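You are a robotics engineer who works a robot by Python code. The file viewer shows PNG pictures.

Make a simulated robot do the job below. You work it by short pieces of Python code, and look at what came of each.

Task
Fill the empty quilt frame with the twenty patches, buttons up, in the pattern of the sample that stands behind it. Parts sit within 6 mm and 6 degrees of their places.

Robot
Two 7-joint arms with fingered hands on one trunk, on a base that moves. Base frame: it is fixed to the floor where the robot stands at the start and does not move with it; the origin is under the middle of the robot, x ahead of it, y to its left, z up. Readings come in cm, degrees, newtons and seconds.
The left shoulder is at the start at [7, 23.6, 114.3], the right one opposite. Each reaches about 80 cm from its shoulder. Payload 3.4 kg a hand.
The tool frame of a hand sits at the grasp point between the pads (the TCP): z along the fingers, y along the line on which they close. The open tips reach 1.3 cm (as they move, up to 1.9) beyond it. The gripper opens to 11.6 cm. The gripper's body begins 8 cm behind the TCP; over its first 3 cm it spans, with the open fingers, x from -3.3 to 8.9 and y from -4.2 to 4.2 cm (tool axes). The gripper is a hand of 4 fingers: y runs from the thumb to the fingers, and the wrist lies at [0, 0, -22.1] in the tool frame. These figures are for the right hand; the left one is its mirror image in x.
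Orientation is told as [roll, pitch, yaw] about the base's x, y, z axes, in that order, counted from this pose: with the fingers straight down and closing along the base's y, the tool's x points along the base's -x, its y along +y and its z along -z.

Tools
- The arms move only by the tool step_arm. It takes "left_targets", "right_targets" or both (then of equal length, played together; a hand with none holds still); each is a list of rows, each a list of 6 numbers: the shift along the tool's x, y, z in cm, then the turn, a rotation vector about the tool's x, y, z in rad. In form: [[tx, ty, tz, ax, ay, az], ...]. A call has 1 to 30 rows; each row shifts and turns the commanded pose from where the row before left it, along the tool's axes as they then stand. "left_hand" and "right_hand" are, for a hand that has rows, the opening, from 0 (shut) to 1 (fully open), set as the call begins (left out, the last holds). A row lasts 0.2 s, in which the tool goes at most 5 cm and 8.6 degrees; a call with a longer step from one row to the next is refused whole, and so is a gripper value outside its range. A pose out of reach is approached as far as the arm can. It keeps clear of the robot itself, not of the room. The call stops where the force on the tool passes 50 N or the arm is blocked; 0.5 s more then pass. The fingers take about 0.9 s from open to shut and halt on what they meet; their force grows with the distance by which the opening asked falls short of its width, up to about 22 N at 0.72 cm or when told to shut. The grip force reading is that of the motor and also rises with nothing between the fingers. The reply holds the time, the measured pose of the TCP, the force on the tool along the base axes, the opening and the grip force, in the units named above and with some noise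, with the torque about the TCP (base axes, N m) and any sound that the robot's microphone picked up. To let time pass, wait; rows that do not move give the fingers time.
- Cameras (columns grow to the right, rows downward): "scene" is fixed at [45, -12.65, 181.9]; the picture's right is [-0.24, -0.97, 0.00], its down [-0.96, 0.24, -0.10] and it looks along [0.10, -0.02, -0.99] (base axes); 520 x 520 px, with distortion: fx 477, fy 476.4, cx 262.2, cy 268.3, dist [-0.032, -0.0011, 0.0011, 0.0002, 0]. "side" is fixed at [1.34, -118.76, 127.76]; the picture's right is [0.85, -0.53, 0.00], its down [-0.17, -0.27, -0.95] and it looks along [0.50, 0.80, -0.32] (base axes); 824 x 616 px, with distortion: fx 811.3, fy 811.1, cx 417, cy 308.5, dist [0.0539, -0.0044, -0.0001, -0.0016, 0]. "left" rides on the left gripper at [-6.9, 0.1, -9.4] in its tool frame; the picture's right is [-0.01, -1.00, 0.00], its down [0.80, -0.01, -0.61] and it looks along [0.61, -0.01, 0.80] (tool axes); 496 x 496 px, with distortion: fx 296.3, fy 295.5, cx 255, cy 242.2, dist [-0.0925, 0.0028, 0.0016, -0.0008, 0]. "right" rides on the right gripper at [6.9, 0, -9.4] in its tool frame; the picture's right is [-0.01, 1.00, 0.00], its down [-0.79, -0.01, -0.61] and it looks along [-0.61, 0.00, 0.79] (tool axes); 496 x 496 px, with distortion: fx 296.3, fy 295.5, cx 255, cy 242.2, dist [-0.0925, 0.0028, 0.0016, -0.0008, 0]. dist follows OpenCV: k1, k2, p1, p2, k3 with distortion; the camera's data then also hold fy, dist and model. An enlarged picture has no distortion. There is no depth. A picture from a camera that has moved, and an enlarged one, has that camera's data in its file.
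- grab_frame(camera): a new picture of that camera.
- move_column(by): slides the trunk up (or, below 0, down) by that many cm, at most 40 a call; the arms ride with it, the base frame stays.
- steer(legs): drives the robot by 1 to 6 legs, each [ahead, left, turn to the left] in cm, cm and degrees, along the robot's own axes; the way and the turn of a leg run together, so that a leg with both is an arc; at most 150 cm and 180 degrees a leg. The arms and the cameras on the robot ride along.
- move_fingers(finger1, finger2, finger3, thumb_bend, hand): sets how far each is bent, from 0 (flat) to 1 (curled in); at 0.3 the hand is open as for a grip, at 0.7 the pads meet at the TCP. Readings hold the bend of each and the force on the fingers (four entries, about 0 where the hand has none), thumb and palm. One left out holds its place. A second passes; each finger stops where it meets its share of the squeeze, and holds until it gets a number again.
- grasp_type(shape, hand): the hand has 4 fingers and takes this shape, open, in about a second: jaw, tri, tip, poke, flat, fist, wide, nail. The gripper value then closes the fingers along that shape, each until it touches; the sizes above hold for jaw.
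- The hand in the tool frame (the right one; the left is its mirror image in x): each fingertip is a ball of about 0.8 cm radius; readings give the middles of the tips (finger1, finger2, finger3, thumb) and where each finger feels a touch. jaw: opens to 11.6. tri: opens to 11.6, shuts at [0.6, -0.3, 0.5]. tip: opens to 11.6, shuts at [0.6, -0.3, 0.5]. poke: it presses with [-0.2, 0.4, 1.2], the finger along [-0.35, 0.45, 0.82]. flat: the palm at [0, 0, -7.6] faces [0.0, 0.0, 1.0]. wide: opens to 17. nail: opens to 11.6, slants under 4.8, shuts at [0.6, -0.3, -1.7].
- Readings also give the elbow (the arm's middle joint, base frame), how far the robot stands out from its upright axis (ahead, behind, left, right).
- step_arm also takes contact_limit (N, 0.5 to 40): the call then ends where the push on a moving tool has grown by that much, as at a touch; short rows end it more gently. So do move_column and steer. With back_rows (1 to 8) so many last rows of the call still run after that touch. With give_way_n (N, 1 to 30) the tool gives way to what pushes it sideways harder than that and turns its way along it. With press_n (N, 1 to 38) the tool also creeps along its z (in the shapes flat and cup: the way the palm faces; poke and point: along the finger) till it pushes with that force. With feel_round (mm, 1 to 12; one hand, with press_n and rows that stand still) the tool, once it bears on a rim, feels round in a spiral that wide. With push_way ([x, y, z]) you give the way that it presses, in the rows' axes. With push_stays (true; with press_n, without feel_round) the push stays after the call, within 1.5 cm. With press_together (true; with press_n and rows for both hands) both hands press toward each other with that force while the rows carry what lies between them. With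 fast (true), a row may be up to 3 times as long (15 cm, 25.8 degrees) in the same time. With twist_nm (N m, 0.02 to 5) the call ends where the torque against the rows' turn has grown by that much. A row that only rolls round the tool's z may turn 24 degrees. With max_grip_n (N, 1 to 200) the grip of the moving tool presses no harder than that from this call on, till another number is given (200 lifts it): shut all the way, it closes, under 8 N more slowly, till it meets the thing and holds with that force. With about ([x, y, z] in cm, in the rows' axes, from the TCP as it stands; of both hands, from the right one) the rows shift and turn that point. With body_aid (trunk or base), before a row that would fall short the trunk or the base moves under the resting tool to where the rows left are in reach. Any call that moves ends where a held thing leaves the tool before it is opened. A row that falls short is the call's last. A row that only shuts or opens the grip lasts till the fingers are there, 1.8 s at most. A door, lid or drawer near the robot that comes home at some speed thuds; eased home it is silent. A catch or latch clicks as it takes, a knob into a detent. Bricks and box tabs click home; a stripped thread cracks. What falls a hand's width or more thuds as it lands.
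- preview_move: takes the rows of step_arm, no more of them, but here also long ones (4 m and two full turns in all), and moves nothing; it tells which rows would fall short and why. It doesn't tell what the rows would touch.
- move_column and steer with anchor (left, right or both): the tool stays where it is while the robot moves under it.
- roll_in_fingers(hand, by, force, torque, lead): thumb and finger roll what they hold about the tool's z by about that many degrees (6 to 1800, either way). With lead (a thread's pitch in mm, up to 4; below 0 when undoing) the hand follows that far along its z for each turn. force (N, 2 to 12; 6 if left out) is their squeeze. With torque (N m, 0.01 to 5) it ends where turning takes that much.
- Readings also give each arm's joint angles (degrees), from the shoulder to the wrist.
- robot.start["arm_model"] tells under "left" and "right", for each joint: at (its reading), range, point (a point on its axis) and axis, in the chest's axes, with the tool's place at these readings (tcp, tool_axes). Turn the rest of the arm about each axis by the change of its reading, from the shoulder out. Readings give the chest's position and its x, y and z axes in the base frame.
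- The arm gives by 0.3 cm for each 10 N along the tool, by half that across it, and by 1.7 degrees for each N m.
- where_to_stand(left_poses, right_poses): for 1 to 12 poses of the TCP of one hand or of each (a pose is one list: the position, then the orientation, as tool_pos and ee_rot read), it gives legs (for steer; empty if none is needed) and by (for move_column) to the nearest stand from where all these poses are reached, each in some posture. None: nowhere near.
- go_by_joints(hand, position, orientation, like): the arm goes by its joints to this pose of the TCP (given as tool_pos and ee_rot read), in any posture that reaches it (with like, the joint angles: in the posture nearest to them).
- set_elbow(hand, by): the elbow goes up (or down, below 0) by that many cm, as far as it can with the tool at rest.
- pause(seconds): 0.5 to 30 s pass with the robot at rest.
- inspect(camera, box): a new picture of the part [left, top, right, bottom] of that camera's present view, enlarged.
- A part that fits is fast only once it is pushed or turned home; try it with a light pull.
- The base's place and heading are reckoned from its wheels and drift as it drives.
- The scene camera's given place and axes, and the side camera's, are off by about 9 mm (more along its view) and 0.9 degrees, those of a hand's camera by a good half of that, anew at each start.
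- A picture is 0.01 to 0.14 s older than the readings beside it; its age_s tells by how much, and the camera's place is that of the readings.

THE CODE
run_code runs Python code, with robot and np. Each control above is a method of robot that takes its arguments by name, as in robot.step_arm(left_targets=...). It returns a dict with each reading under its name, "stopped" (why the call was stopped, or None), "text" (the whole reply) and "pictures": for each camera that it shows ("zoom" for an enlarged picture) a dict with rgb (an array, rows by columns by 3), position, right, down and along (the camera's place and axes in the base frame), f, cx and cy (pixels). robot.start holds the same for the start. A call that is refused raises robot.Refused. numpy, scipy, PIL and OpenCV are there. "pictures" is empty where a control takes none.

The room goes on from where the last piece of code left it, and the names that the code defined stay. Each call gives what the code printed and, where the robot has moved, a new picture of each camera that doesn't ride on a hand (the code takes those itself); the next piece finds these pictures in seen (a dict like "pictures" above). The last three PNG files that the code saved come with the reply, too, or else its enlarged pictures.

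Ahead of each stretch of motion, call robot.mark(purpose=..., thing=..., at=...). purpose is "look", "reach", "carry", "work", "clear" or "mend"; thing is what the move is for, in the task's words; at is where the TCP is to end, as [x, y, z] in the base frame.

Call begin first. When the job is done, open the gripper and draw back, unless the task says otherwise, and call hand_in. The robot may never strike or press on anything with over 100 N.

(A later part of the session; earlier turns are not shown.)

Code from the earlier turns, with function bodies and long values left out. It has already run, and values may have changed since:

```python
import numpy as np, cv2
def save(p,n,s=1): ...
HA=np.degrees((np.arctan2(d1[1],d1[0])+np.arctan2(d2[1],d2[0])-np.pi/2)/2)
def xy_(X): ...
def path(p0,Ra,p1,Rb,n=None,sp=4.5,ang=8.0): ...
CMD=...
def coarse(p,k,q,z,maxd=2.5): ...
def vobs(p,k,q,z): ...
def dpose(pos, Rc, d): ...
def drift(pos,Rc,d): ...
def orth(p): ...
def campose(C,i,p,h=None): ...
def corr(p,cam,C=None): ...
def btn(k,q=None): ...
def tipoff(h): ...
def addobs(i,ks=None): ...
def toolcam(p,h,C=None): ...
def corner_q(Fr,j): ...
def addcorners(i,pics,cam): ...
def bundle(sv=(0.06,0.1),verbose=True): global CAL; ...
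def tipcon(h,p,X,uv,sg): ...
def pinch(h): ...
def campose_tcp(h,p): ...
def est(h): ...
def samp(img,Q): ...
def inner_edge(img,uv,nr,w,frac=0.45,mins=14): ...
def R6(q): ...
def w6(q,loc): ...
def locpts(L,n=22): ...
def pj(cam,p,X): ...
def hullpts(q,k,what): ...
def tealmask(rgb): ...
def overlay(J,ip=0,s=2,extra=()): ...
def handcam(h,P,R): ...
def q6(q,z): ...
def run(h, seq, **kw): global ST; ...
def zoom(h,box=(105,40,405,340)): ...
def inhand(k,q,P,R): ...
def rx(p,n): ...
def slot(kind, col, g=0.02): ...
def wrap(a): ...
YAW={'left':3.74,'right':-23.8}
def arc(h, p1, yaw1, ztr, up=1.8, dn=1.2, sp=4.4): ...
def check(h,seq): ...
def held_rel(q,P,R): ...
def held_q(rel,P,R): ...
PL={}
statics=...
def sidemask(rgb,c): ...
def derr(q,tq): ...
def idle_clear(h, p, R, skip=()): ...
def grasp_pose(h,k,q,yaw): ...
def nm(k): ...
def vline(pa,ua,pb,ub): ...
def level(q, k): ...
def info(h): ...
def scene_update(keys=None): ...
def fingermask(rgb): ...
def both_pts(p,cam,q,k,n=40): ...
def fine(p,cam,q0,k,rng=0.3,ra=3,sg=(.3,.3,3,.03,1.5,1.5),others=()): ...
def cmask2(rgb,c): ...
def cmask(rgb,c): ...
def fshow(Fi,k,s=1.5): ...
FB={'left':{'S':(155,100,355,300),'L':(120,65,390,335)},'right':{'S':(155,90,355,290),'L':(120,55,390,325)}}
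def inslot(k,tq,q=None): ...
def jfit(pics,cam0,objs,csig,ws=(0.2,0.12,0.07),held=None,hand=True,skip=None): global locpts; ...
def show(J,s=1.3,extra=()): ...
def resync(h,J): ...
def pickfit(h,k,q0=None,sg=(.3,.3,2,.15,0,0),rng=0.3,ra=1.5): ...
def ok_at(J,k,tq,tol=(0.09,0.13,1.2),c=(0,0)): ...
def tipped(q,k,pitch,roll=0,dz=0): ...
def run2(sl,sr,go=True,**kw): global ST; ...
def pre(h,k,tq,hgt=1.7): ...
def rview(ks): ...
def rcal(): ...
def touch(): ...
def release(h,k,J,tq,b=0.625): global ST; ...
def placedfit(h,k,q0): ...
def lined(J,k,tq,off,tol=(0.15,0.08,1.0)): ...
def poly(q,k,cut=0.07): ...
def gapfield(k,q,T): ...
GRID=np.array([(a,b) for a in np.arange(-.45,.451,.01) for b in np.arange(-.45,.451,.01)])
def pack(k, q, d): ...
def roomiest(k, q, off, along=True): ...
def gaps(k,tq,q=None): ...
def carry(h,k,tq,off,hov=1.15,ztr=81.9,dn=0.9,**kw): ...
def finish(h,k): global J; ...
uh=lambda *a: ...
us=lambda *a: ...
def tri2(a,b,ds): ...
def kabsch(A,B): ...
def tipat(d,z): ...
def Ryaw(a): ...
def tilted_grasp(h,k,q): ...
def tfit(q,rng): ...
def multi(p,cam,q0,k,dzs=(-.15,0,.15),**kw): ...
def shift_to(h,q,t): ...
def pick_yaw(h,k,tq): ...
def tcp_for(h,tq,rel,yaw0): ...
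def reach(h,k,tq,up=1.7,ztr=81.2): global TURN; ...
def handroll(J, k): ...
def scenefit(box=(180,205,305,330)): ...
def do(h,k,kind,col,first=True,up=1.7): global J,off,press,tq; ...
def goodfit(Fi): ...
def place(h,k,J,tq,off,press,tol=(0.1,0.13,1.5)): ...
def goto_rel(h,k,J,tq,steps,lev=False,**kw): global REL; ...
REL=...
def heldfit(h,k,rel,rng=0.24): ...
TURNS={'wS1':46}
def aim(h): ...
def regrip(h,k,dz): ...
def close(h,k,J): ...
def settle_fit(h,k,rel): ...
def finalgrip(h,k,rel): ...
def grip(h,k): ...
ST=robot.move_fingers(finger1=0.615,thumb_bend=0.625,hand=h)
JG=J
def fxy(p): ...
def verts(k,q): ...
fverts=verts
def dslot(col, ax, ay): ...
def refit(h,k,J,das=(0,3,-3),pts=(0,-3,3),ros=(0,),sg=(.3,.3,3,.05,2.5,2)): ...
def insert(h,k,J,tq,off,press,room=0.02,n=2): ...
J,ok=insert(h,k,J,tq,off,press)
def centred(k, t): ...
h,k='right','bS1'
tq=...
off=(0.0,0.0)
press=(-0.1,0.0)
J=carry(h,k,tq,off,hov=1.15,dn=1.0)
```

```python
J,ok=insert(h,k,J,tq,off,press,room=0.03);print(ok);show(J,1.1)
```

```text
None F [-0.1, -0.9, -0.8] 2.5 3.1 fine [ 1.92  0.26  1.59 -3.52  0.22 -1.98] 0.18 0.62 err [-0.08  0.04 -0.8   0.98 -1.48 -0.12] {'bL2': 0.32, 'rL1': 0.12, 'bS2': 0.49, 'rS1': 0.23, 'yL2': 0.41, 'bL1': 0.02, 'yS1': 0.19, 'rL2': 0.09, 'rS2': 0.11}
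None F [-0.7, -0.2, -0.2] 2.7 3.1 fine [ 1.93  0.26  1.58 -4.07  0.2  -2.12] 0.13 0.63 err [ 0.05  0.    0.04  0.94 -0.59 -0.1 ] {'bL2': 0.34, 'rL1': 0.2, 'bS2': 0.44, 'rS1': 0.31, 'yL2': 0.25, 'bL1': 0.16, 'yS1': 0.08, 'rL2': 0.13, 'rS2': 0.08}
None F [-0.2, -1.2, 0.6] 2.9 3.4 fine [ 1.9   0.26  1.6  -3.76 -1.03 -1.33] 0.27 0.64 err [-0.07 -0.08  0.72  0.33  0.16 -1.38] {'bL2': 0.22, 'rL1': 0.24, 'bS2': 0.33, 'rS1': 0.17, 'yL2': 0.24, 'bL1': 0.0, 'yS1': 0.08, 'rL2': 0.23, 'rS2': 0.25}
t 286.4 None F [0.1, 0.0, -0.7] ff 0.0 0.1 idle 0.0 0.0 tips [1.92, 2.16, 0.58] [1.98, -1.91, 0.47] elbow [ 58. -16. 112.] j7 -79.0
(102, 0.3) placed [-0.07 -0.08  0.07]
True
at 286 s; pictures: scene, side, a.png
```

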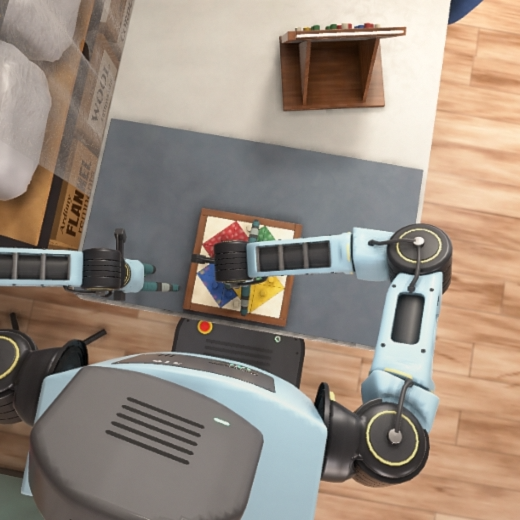

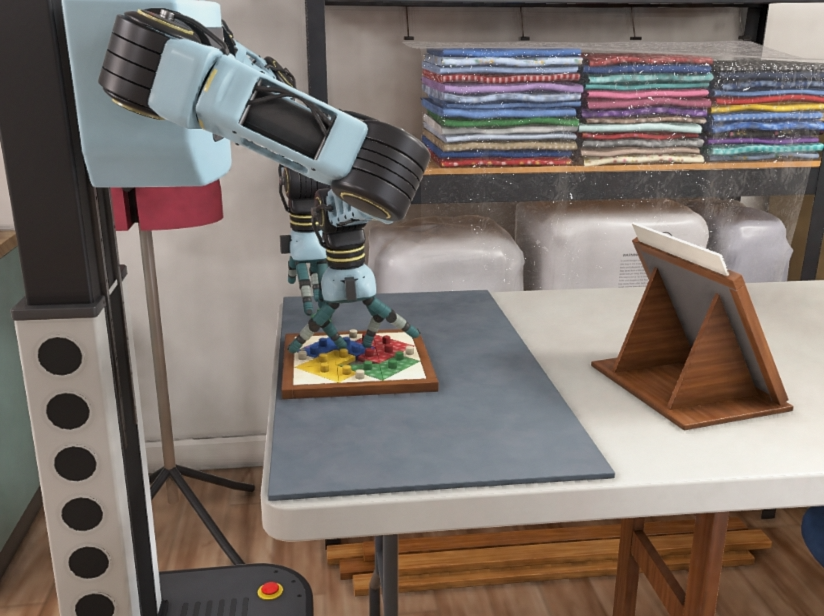

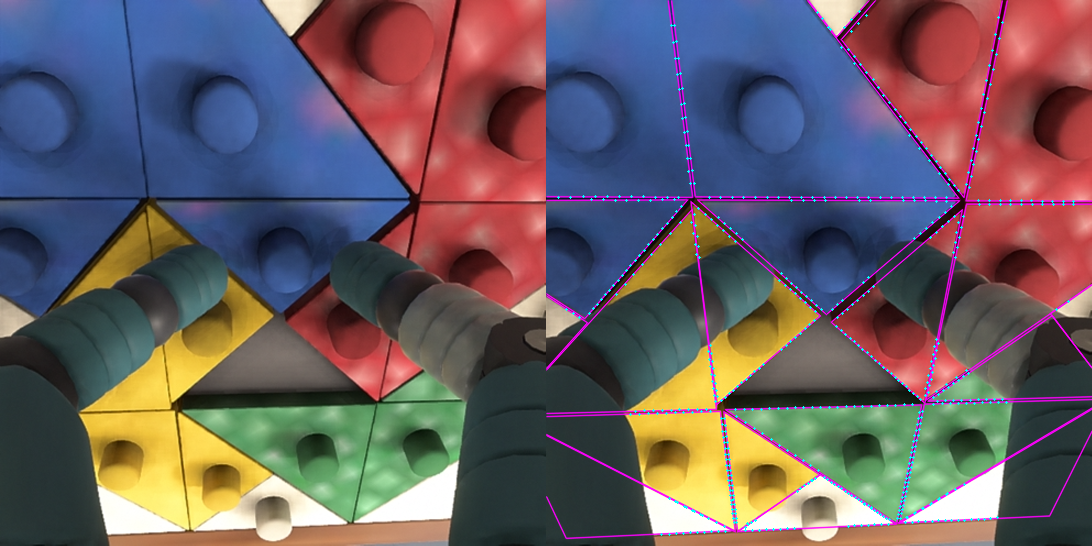

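```python
P,R=est(h);pics=[zoom(h),zoom(h,(0,0,300,300)),zoom(h,(196,0,496,300)),zoom(h,(148,150,348,350))]
Jx=jfit(pics,handcam(h,P,R),statics(),(.2,.2,.12,.12,.12,.35),ws=(.2,.1,.07))
for kk in('rS2','yS1','gL2','bS1'): print(kk,fverts(kk,PL[kk][0]).round(2).tolist(),fverts(kk,Jx['Q'][kk]).round(2).tolist(),Jx['N'].get(kk))
t=centred('gS2',dslot('g',0.1,0.0));print(gaps('gS2',t),fverts('gS2',t))
save(zoom(h,(168,190,328,310))['rgb'],'a.png')
```

```text
rS2 [[0.14, 0.12], [3.35, 3.39], [-3.13, 3.33]] [[0.14, 0.16], [3.34, 3.43], [-3.14, 3.36]] (163, 0.29)
yS1 [[-0.09, -0.13], [-3.33, -3.37], [3.15, -3.37]] [[-0.08, -0.16], [-3.32, -3.4], [3.16, -3.4]] (160, 0.23)
gL2 [[3.39, 3.35], [3.38, -3.13], [9.87, 3.35]] [[3.42, 3.35], [3.38, -3.13], [9.91, 3.31]] (199, 0.34)
bS1 [[-0.12, 0.01], [-3.36, 3.24], [-3.35, -3.24]] [[-0.13, 0.01], [-3.37, 3.24], [-3.36, -3.23]] (132, 0.29)
centred [0.04 0.07 0.  ] 0.078
{'yL1': 0.13, 'gL1': 0.33, 'yS2': 0.21, 'gL2': 0.08, 'yL2': 0.08, 'gS1': 0.45, 'yS1': 0.14, 'rL2': 0.27, 'rS2': 0.08, 'bS1': 0.18} [[ 0.06 -0.07]
 [ 3.3  -3.31]
 [ 3.3   3.16]]
at 286 s; pictures: a.png
```

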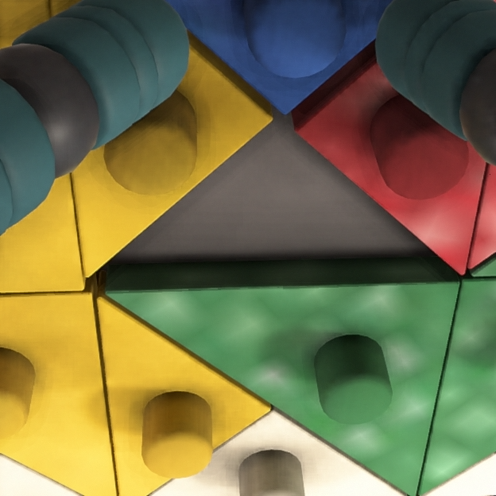

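```python
h='right';p0,Ra=CMD[h];y0=YAW[h];pn=pinch(h);a=p0+Ra@pn
pe=np.r_[xy_(np.array([50.,-20.,0]))[:2],92.];ye=HA+200
seq=[(a+[0,0,2.0]-Ryaw(y0)@pn,Ryaw(y0))];s0=seq[0][0];n=10
for i in range(1,n+1):
    t=i/n;s=0.5*t+0.5*(3*t*t-2*t**3);seq.append((np.r_[s0[:2]+(pe-s0)[:2]*s,s0[2]+(pe[2]-s0[2])*(1-(1-t)**2)],Ryaw(y0+(ye-y0)*t)))
print(np.linalg.norm(np.diff([p for p,_ in seq],axis=0),axis=1).round(1),y0-HA)
if check(h,seq):
    robot.mark(purpose='clear',thing='small blue patch',at=pe.tolist());run(h,seq);YAW[h]=ye;info(h)
    scene_update()
    h,k='left','gS2';TURN=TURNS['gS2'];tq=centred(k,dslot('g',0.1,0.0));print(gaps(k,tq),fverts(k,tq))
    robot.mark(purpose='reach',thing=nm(k),at=(CMD[h][0]-[0,0,1.7]).tolist())
    J=grip(h,k)
    if J: save(fshow(J['Fi'],k),'a.png')
    print(J is not None)
```

```text
[3.  3.5 3.9 4.2 4.3 4.3 4.1 3.6 3.  2.2] 271.81897537033694
PREVIEW right hand would fall short: row 7, 8, 9 (row 7: joint 4 at its end (1 is at the shoulder); short by 3.4 cm and 5.0 degrees; the last pose is in reach with the trunk moved by 5.0 cm; with body_aid the robot looks for a place from which the rows are in reach)
at 286 s; pictures: scene, side
```

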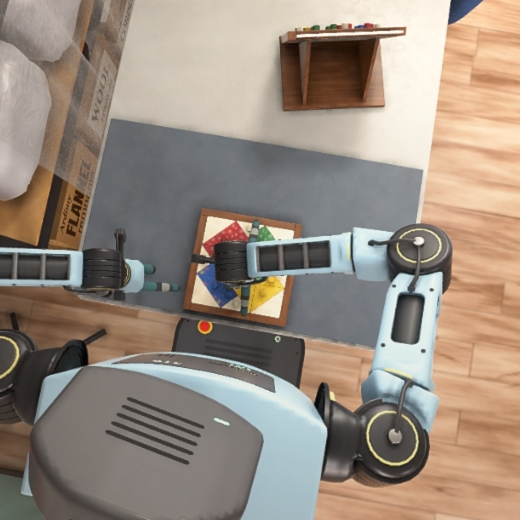

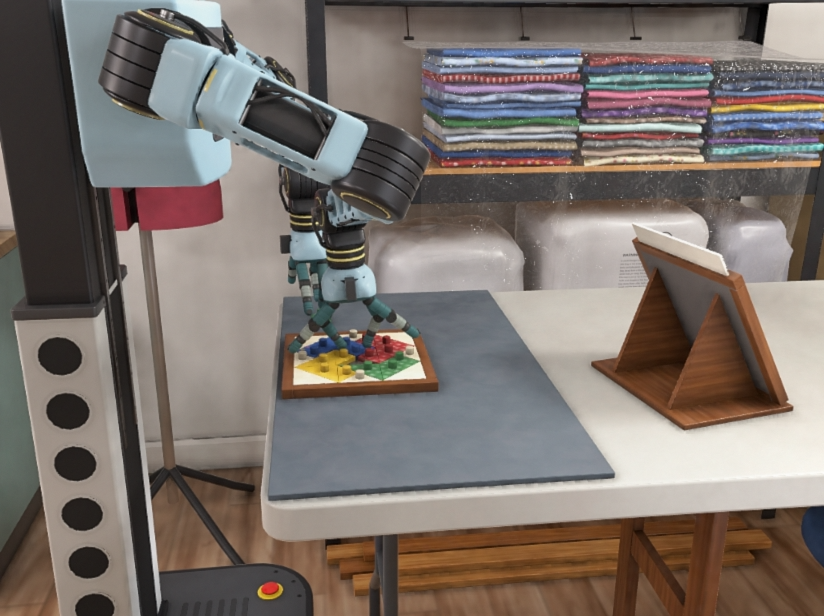

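```python
h='right';pe=np.r_[xy_(np.array([57.,-22.,0]))[:2],90.];ye=HA+210
seq=[(a+[0,0,2.0]-Ryaw(y0)@pn,Ryaw(y0))];s0=seq[0][0];n=10
for i in range(1,n+1):
    t=i/n;s=0.5*t+0.5*(3*t*t-2*t**3);seq.append((np.r_[s0[:2]+(pe-s0)[:2]*s,s0[2]+(pe[2]-s0[2])*(1-(1-t)**2)],Ryaw(y0+(ye-y0)*t)))
if check(h,seq):
    robot.mark(purpose='clear',thing='small blue patch',at=pe.tolist());run(h,seq);YAW[h]=ye;info(h)
    scene_update()
    h,k='left','gS2';TURN=TURNS['gS2'];tq=centred(k,dslot('g',0.1,0.0));print(gaps(k,tq),fverts(k,tq))
    robot.mark(purpose='reach',thing=nm(k),at=(CMD[h][0]-[0,0,1.7]).tolist())
    J=grip(h,k)
    if J: save(fshow(J['Fi'],k),'a.png')
    print(J is not None)
```

```text
t 289.8 None F [0.6, -0.1, -0.7] ff 0.1 0.0 idle 0.0 0.0 tips [1.87, 2.32, 0.57] [1.98, -1.91, 0.47] elbow [ 33. -38. 122.] j7 -80.7
scene [ 0.01 -0.    0.02] gL2 [-0.01, 0.07, -0.53] 65; yL2 [-0.03, 0.05, 0.1] 66; bS1 [-0.07, -0.08, -0.05] 57
centred [0.04 0.07 0.  ] 0.078
{'yL1': 0.13, 'gL1': 0.33, 'yS2': 0.21, 'gL2': 0.08, 'yL2': 0.08, 'gS1': 0.45, 'yS1': 0.14, 'rL2': 0.27, 'rS2': 0.08, 'bS1': 0.18} [[ 0.06 -0.07]
 [ 3.3  -3.31]
 [ 3.3   3.16]]
seen [-0.01  0.06  0.21 -0.05] (0.12, 0.71)
down [-0.03  0.16 -0.05] (0.21, 0.6)
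t 291.0 None F [0.0, 0.1, -0.1] ff 0.0 0.4 idle 0.0 0.0 tips [-1.93, 2.18, 0.4] [-1.87, -2.0, 0.44] elbow [ 43.  61. 115.] j7 1.0
False
at 291 s; pictures: scene, side, a.png
```

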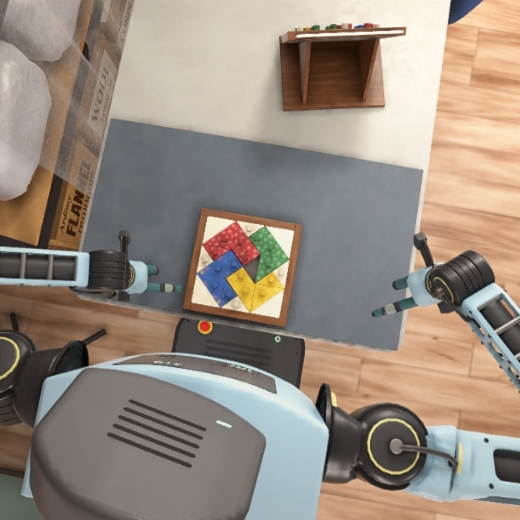

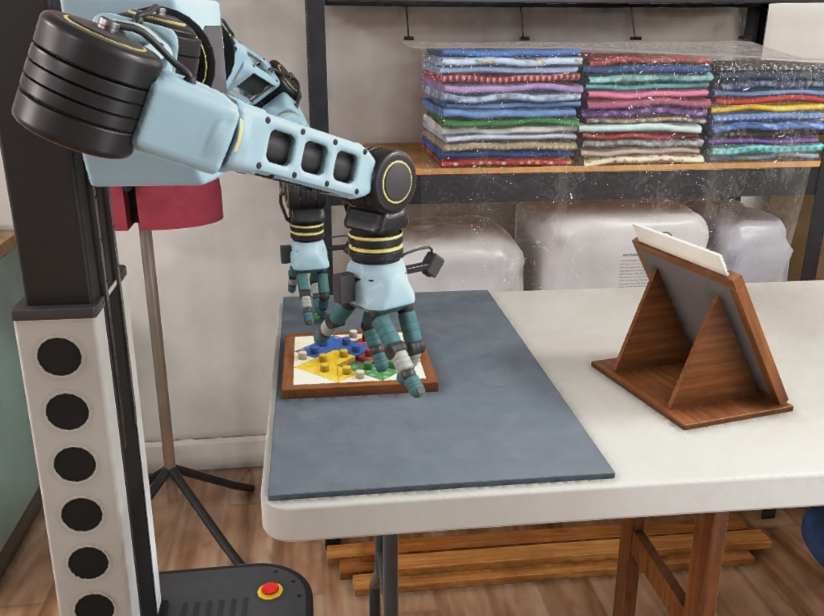

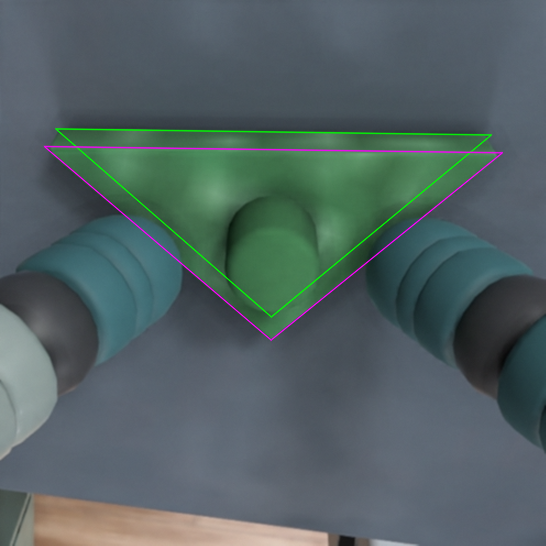

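```python
J=JG;d=np.array([-0.04,0.08,-0.09]);run(h,[(CMD[h][0]+J['R']@d,CMD[h][1])]);J,e=settle_fit(h,k,held_rel(J['Q'][k],J['P']+J['R']@d,J['R']));JG=J;info(h);J=None
if max(ST[h+'_finger forces'])<0.3 and abs(e[0])<0.13 and e[2]<0.1: J=close(h,k,JG)
save(fshow(JG['Fi'],k),'a.png');print(J is not None)
```

```text
down [0.03 0.11 0.02] (0.25, 0.65)
t 292.1 None F [-0.1, -0.2, -0.2] ff 0.0 0.1 idle 0.1 0.0 tips [-1.93, 2.18, 0.4] [-1.87, -2.0, 0.44] elbow [ 43.  61. 115.] j7 0.7
t 293.5 None F [-0.7, -0.7, 1.1] ff 2.1 2.2 idle 0.0 0.1 tips [-1.9, 1.83, 0.62] [-1.84, -0.87, 0.37] elbow [ 43.  61. 115.] j7 0.7
['left_touch: [[-2.13, 1.6, 1.02], -, -, [-1.98, -0.25, 0.6]]']
held [-1.84  0.34  1.56  0.7   0.53 -1.  ] (0.5, 0.59)
True
at 293 s; pictures: scene, side, a.png
```

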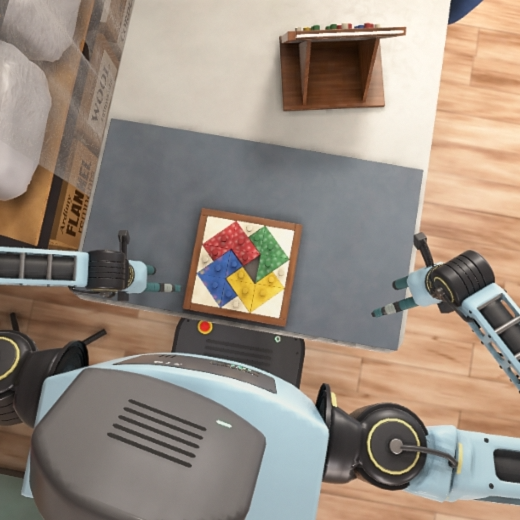

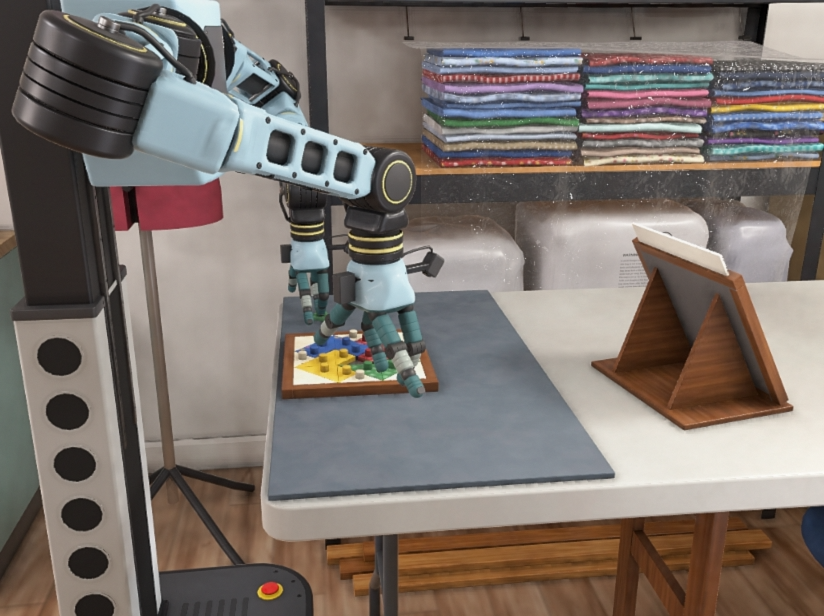

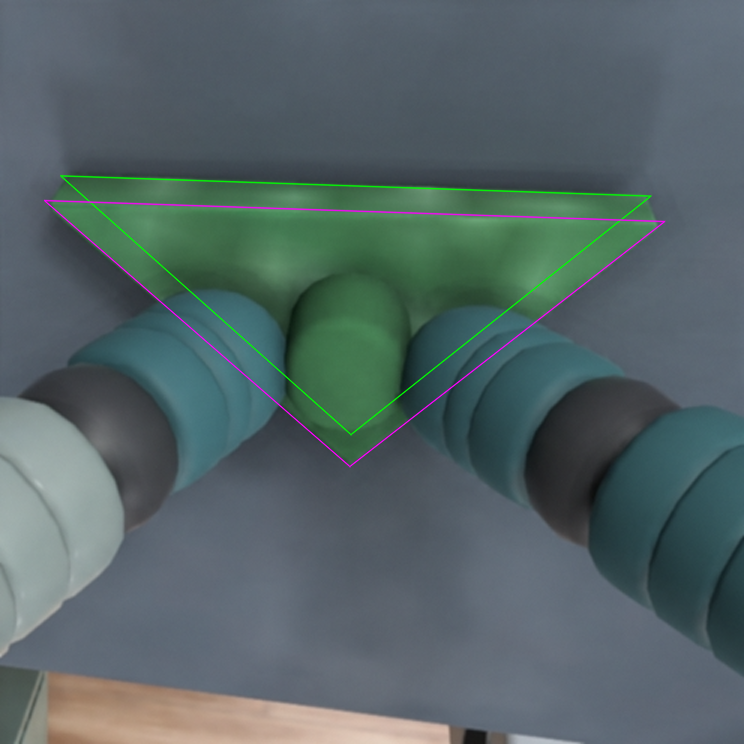

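```python
off=(0.0,0.0);press=(0.0,0.0)
J=carry(h,k,tq,off,hov=1.2,dn=1.0)
if J: print(gaps(k,tq,J['Q'][k]),goodfit(J['Fi']));show(J,1.1);touch()
```

```text
t 297.2 None F [0.4, 0.4, -0.2] ff 0.6 0.6 idle 0.1 0.0 tips [-1.9, 1.83, 0.62] [-1.96, -0.98, 0.66] elbow [ 58.  41. 113.] j7 -77.7
fine [-1.93  0.42  1.67  0.77  0.18  5.58] 0.15 0.6 cam [ 0.07  0.04  0.02 -0.05  0.16  0.05] 1400 err [-0.21 -0.12  6.97  0.97  0.04  0.21]
{'yL1': 0.33, 'gL1': 0.27, 'yS2': -0.14, 'gL2': -0.51, 'yL2': 0.58, 'gS1': 0.27, 'yS1': 0.2, 'rL2': 0.05, 'rS2': -0.16, 'bS1': 0.46} True
['left_touch: [[-1.91, 1.02, 0.59], -, -, [-2.01, -0.34, 0.61]]']
at 297 s; pictures: scene, side, a.png
```

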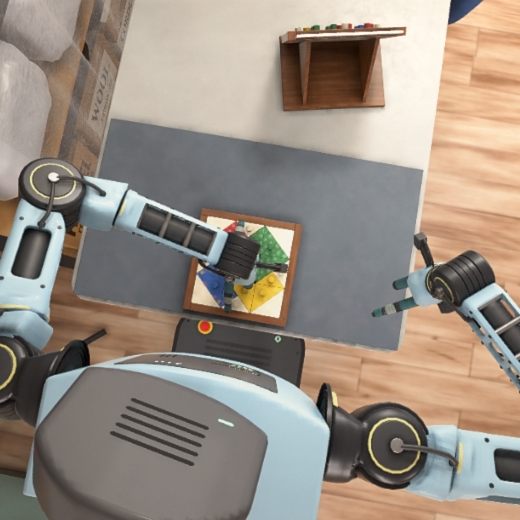

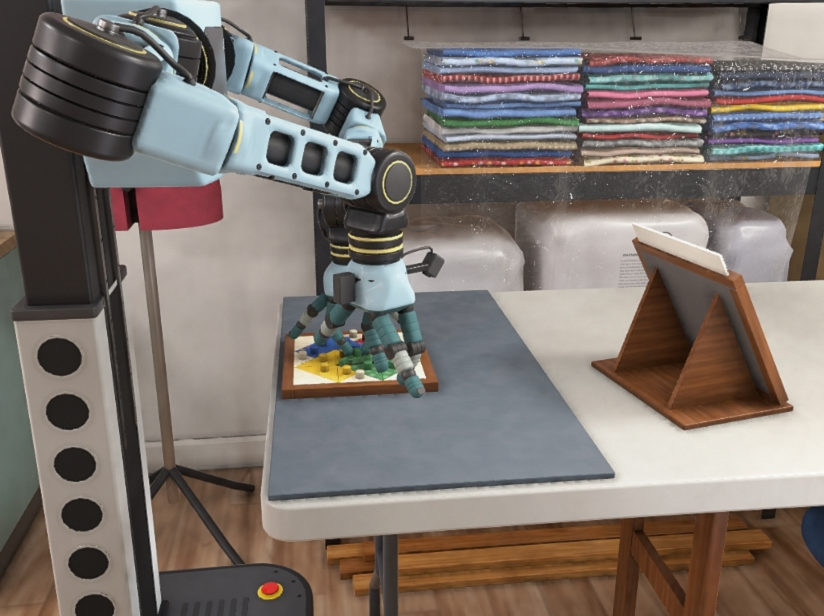

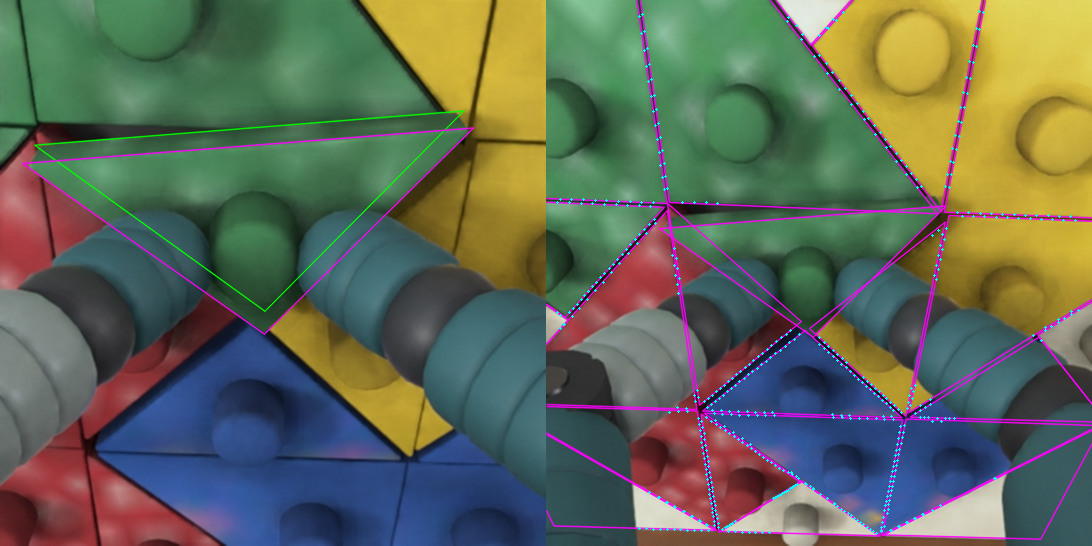

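```python
J=goto_rel(h,k,J,tq,[(0.0,0.0,0.93)]);show(J,1.1)
for kk in('rS2','yS1','gL2','bS1','yL2'): print(kk,fverts(kk,PL[kk][0]).round(2).tolist(),fverts(kk,J['Q'][kk]).round(2).tolist(),J['N'].get(kk))
print(fverts(k,J['Q'][k]))
```

```text
None F [0.0, 0.0, 0.5] 0.6 0.6 fine [-1.92  0.42  1.7   0.47  0.06  5.49] 0.11 0.77 err [ 0.01  0.05 -0.22  0.87 -0.18 -0.04] {'yL1': 0.15, 'gL1': 0.38, 'yS2': 0.24, 'gL2': 0.09, 'yL2': 0.03, 'gS1': 0.5, 'yS1': 0.09, 'rL2': 0.33, 'rS2': 0.1, 'bS1': 0.2}
rS2 [[0.14, 0.12], [3.35, 3.39], [-3.13, 3.33]] [[0.15, 0.12], [3.35, 3.4], [-3.12, 3.32]] (74, 0.09)
yS1 [[-0.09, -0.13], [-3.33, -3.37], [3.15, -3.37]] [[-0.07, -0.12], [-3.3, -3.36], [3.17, -3.35]] (53, 0.04)
gL2 [[3.39, 3.35], [3.38, -3.13], [9.87, 3.35]] [[3.37, 3.34], [3.37, -3.14], [9.85, 3.34]] (77, 0.08)
bS1 [[-0.12, 0.0], [-3.36, 3.24], [-3.36, -3.23]] [[-0.14, 0.0], [-3.37, 3.25], [-3.38, -3.23]] (144, 0.26)
yL2 [[3.35, -3.35], [-3.14, -3.33], [3.33, -9.83]] [[3.34, -3.4], [-3.14, -3.41], [3.35, -9.89]] (64, 0.19)
[[ 0.05 -0.12]
 [ 3.27 -3.37]
 [ 3.3   3.11]]
at 298 s; pictures: scene, side, a.png
```

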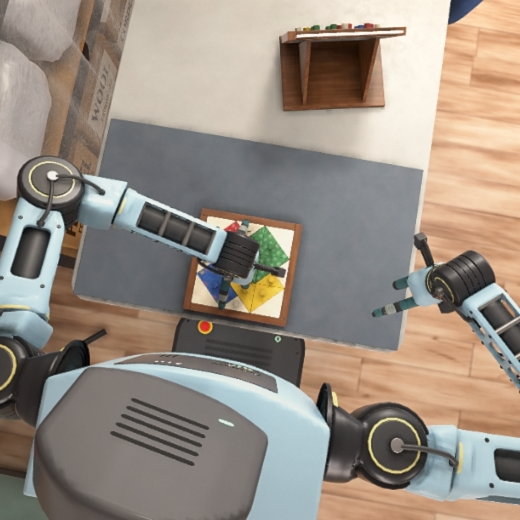

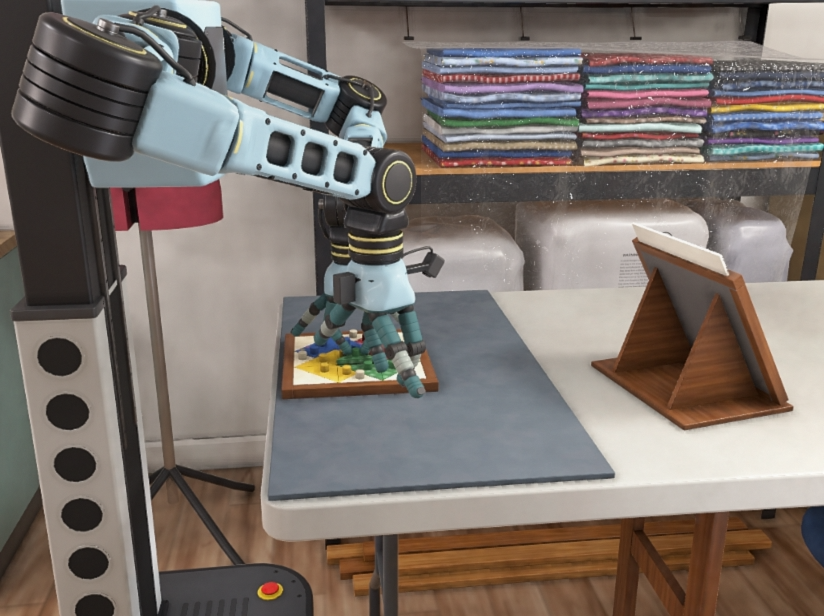

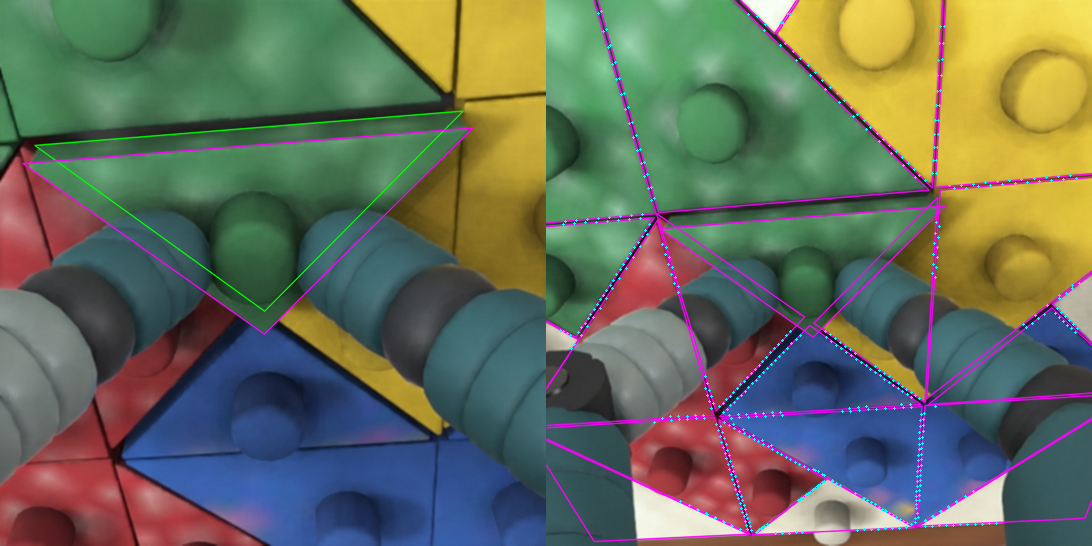

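```python
J=goto_rel(h,k,J,tq,[(0.0,0.025,0.72),(0.0,0.025,0.48)],contact_limit=3.0);e=derr(J['Q'][k],tq)
if goodfit(J['Fi']) and e[3]<0.58 and np.abs(e[4:]).max()<2.0 and ST['stopped'] is None:
    J=goto_rel(h,k,J,tq,[(float(np.clip(e[0],-.05,.05)),float(np.clip(e[1],-.05,.07)),0.12)],contact_limit=3.0);e=derr(J['Q'][k],tq)
    if e[3]<0.3 and np.abs(e[4:]).max()<3: J=release(h,k,J,tq);print(ST[h+'_finger forces'])
show(J,1.1)
```

```text
None F [0.0, -0.6, 0.1] 0.6 0.6 fine [-1.98  0.46  1.59  5.87  2.76  7.82] 0.2 0.75 err [-0.03 -0.13  2.    0.59  5.14  2.88] {'yL1': 0.24, 'gL1': 0.2, 'yS2': 0.11, 'gL2': -0.06, 'yL2': 0.26, 'gS1': 0.29, 'yS1': 0.21, 'rL2': 0.1, 'rS2': -0.05, 'bS1': 0.17}
at 299 s; pictures: scene, side, a.png
```

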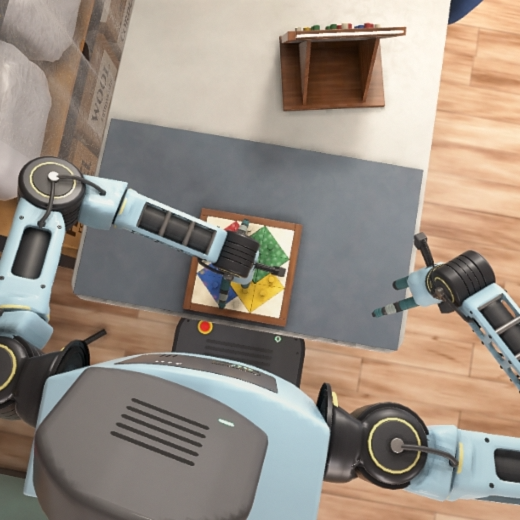

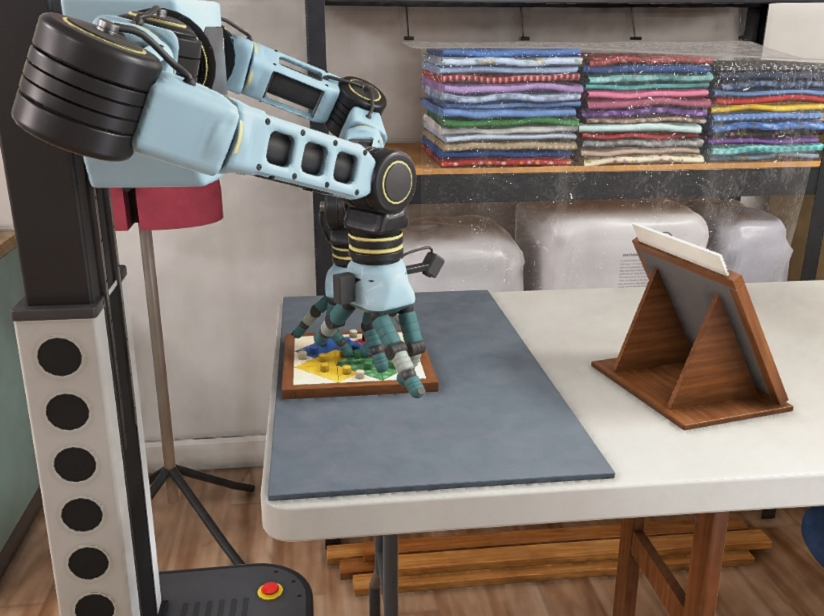

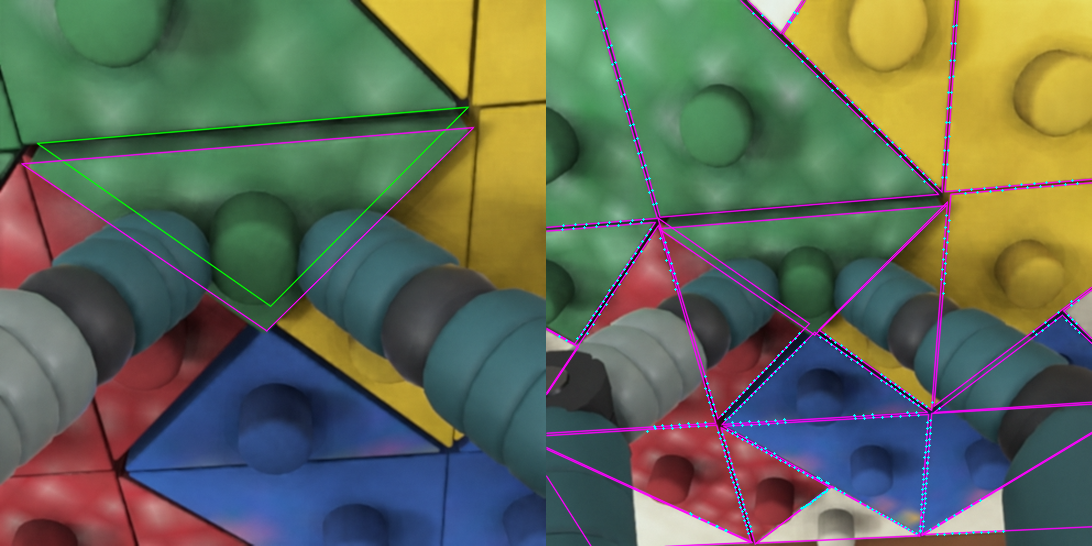

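```python
P,R=est(h);pz=zoom(h,FB[h][k[1]]);cam=handcam(h,P,R);q0=held_q(REL,P,R)
im=fshow(dict(p=pz,cam=cam,q=q0),k,1.8);save(im,'a.png');save(cv2.resize(pz['rgb'],None,fx=1.8,fy=1.8,interpolation=cv2.INTER_CUBIC),'b.png')
qo=held_q(REL,J['P'],J['R']);print(derr(qo,tq),gaps(k,tq,qo));info(h);touch()
```

```text
[ 0.03 -0.1  -0.15  0.47 -0.15 -0.03] {'yL1': 0.23, 'gL1': 0.25, 'yS2': 0.25, 'gL2': 0.11, 'yL2': 0.18, 'gS1': 0.35, 'yS1': 0.18, 'rL2': 0.19, 'rS2': -0.01, 'bS1': 0.12}
t 298.7 None F [0.0, -0.6, 0.1] ff 0.6 0.6 idle 0.1 0.1 tips [-1.9, 1.83, 0.62] [-1.96, -0.98, 0.66] elbow [ 58.  41. 113.] j7 -85.1
['left_touch: [[-1.92, 1.14, 0.59], -, -, [-1.96, -0.3, 0.62]]']
at 299 s; pictures: a.png, b.png
```

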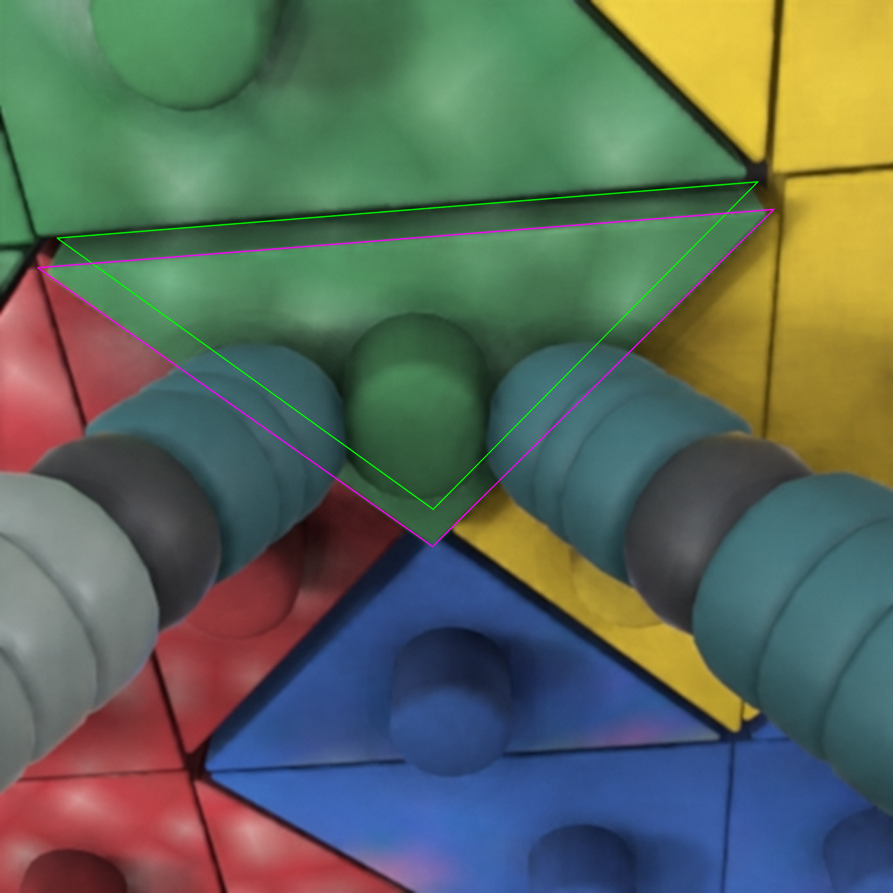

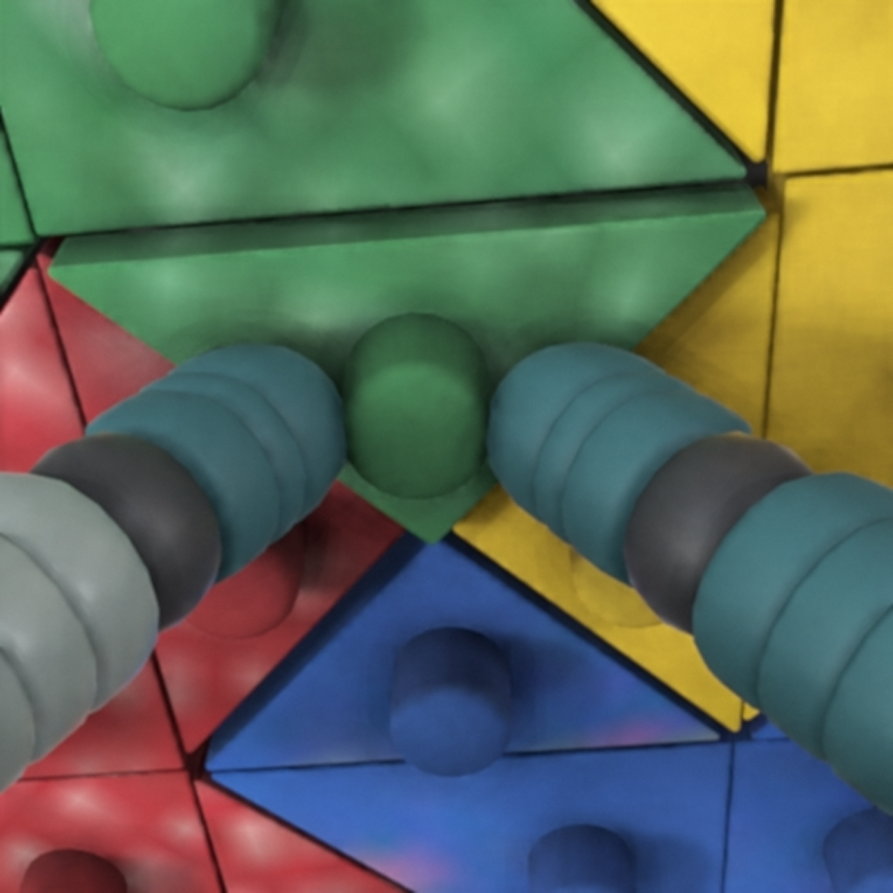

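```python
J['rel']=REL;J['Q'][k]=qo;rel0=REL
J=goto_rel(h,k,J,tq,[(0.0,-0.04,0.28),(0.0,-0.04,0.1)],contact_limit=3.0)
qo=held_q(rel0,J['P'],J['R']);e=derr(qo,tq);print('by old hold',e)
P,R=est(h);save(fshow(dict(p=zoom(h,FB[h][k[1]]),cam=handcam(h,P,R),q=held_q(rel0,P,R)),k,1.5),'a.png')
if e[3]<0.25 and ST['stopped'] is None:
    J['Q'][k]=qo;J=release(h,k,J,tq);print(ST[h+'_finger forces']);save(zoom(h,(110,110,400,400))['rgb'],'b.png')
```

```text
None F [0.0, -0.4, -0.1] 0.5 0.6 fine [-1.91  0.42  1.68  0.42 -0.43  5.47] 0.1 0.63 err [-0.06  0.01  0.32  0.17 -0.15 -0.58] {'yL1': 0.1, 'gL1': 0.32, 'yS2': 0.14, 'gL2': 0.01, 'yL2': 0.08, 'gS1': 0.47, 'yS1': 0.17, 'rL2': 0.31, 'rS2': 0.13, 'bS1': 0.24}
by old hold [-0.06  0.01  0.33  0.15 -0.11 -0.09]
t 300.8 None F [-0.1, -0.3, 0.7] ff 0.0 0.0 idle 0.1 0.0 tips [-1.94, 2.09, 0.47] [-1.93, -1.81, 0.32] elbow [ 58.  41. 113.] j7 -84.5
(122, 0.25) placed [-0.05  0.04 -0.05]
[0.0, 0.1, 0.0, 0.0, 0.0, 0.1]
at 301 s; pictures: scene, side, a.png, b.png
```

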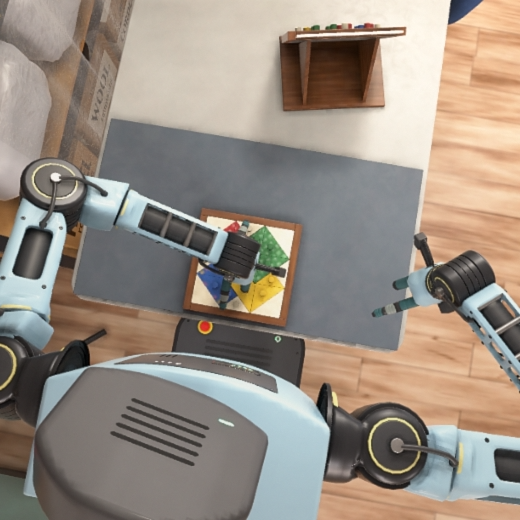

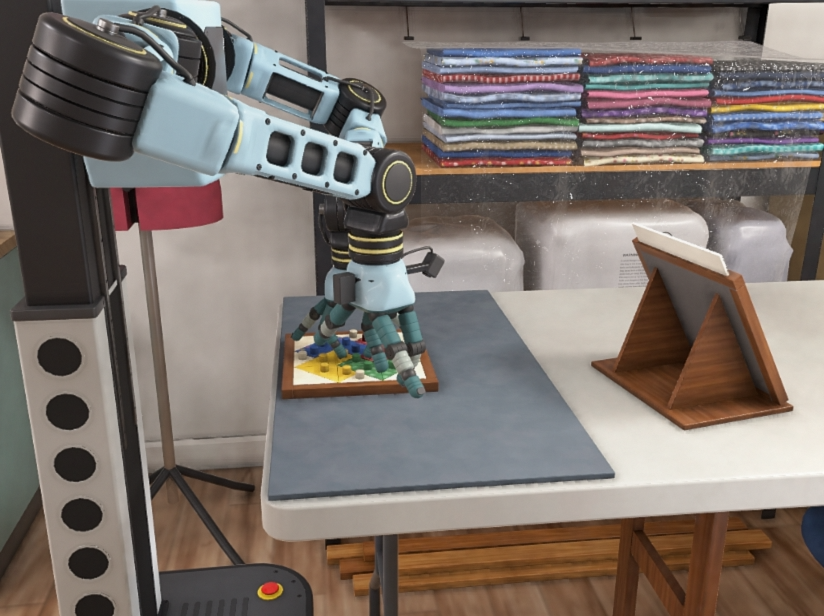

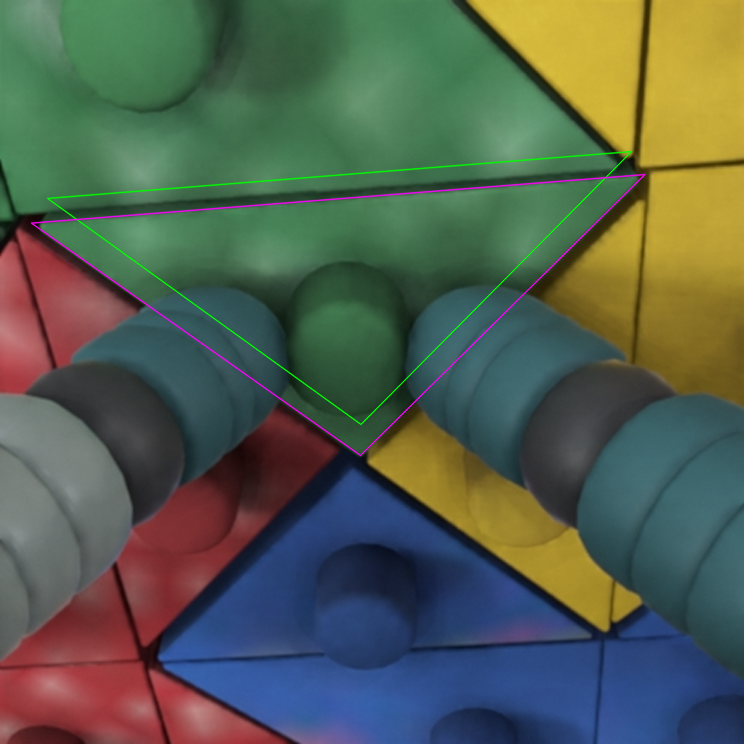

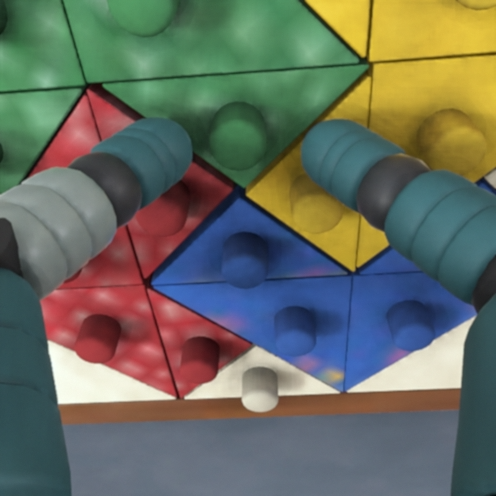

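```python
h='left';p0,Ra=CMD[h];y0=YAW[h];pn=pinch(h);a=p0+Ra@pn
pe=np.r_[xy_(np.array([72.,34.,0]))[:2],90.];ye=HA-50
s1=[(a+[0,0,z]-Ryaw(y0)@pn,Ryaw(y0)) for z in(1.8,5.0)];s0=s1[-1][0];n=8;s2=[]
for i in range(1,n+1):
    t=i/n;s=0.5*t+0.5*(3*t*t-2*t**3);s2.append((np.r_[s0[:2]+(pe-s0)[:2]*s,s0[2]+(pe[2]-s0[2])*(1-(1-t)**2)],Ryaw(y0+(ye-y0)*t)))
print(np.linalg.norm(np.diff([p for p,_ in s1+s2],axis=0),axis=1).round(1),y0-HA)
if check(h,s1+s2):
    robot.mark(purpose='clear',thing='last patch and quilt frame',at=pe.tolist());run(h,s1)
    run(h,s2,right_targets=[[0]*6]*len(s2),left_hand=1.0,right_hand=1.0);YAW[h]=ye;info(h);info('right');print(ST['stands out'])
z=robot.inspect(camera='scene',box=[175,198,315,338]);save(z['pictures']['zoom']['rgb'],'a.png')
import os;fs=sorted(os.listdir('.'));print(len(fs),fs[:60])
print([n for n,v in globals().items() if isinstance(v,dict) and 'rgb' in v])
```

```text
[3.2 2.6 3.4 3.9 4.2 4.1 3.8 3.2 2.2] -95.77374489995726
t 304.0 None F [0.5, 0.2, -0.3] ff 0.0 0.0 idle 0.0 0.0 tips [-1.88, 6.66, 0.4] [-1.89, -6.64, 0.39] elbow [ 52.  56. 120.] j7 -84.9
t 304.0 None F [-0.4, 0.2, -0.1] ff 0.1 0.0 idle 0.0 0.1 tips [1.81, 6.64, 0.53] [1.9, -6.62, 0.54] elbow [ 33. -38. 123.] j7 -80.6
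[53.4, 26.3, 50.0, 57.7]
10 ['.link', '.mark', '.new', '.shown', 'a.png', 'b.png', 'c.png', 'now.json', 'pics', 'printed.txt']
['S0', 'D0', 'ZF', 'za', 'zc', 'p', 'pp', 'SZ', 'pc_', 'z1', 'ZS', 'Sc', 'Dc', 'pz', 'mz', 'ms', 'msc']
at 304 s; pictures: scene, side, a.png
```

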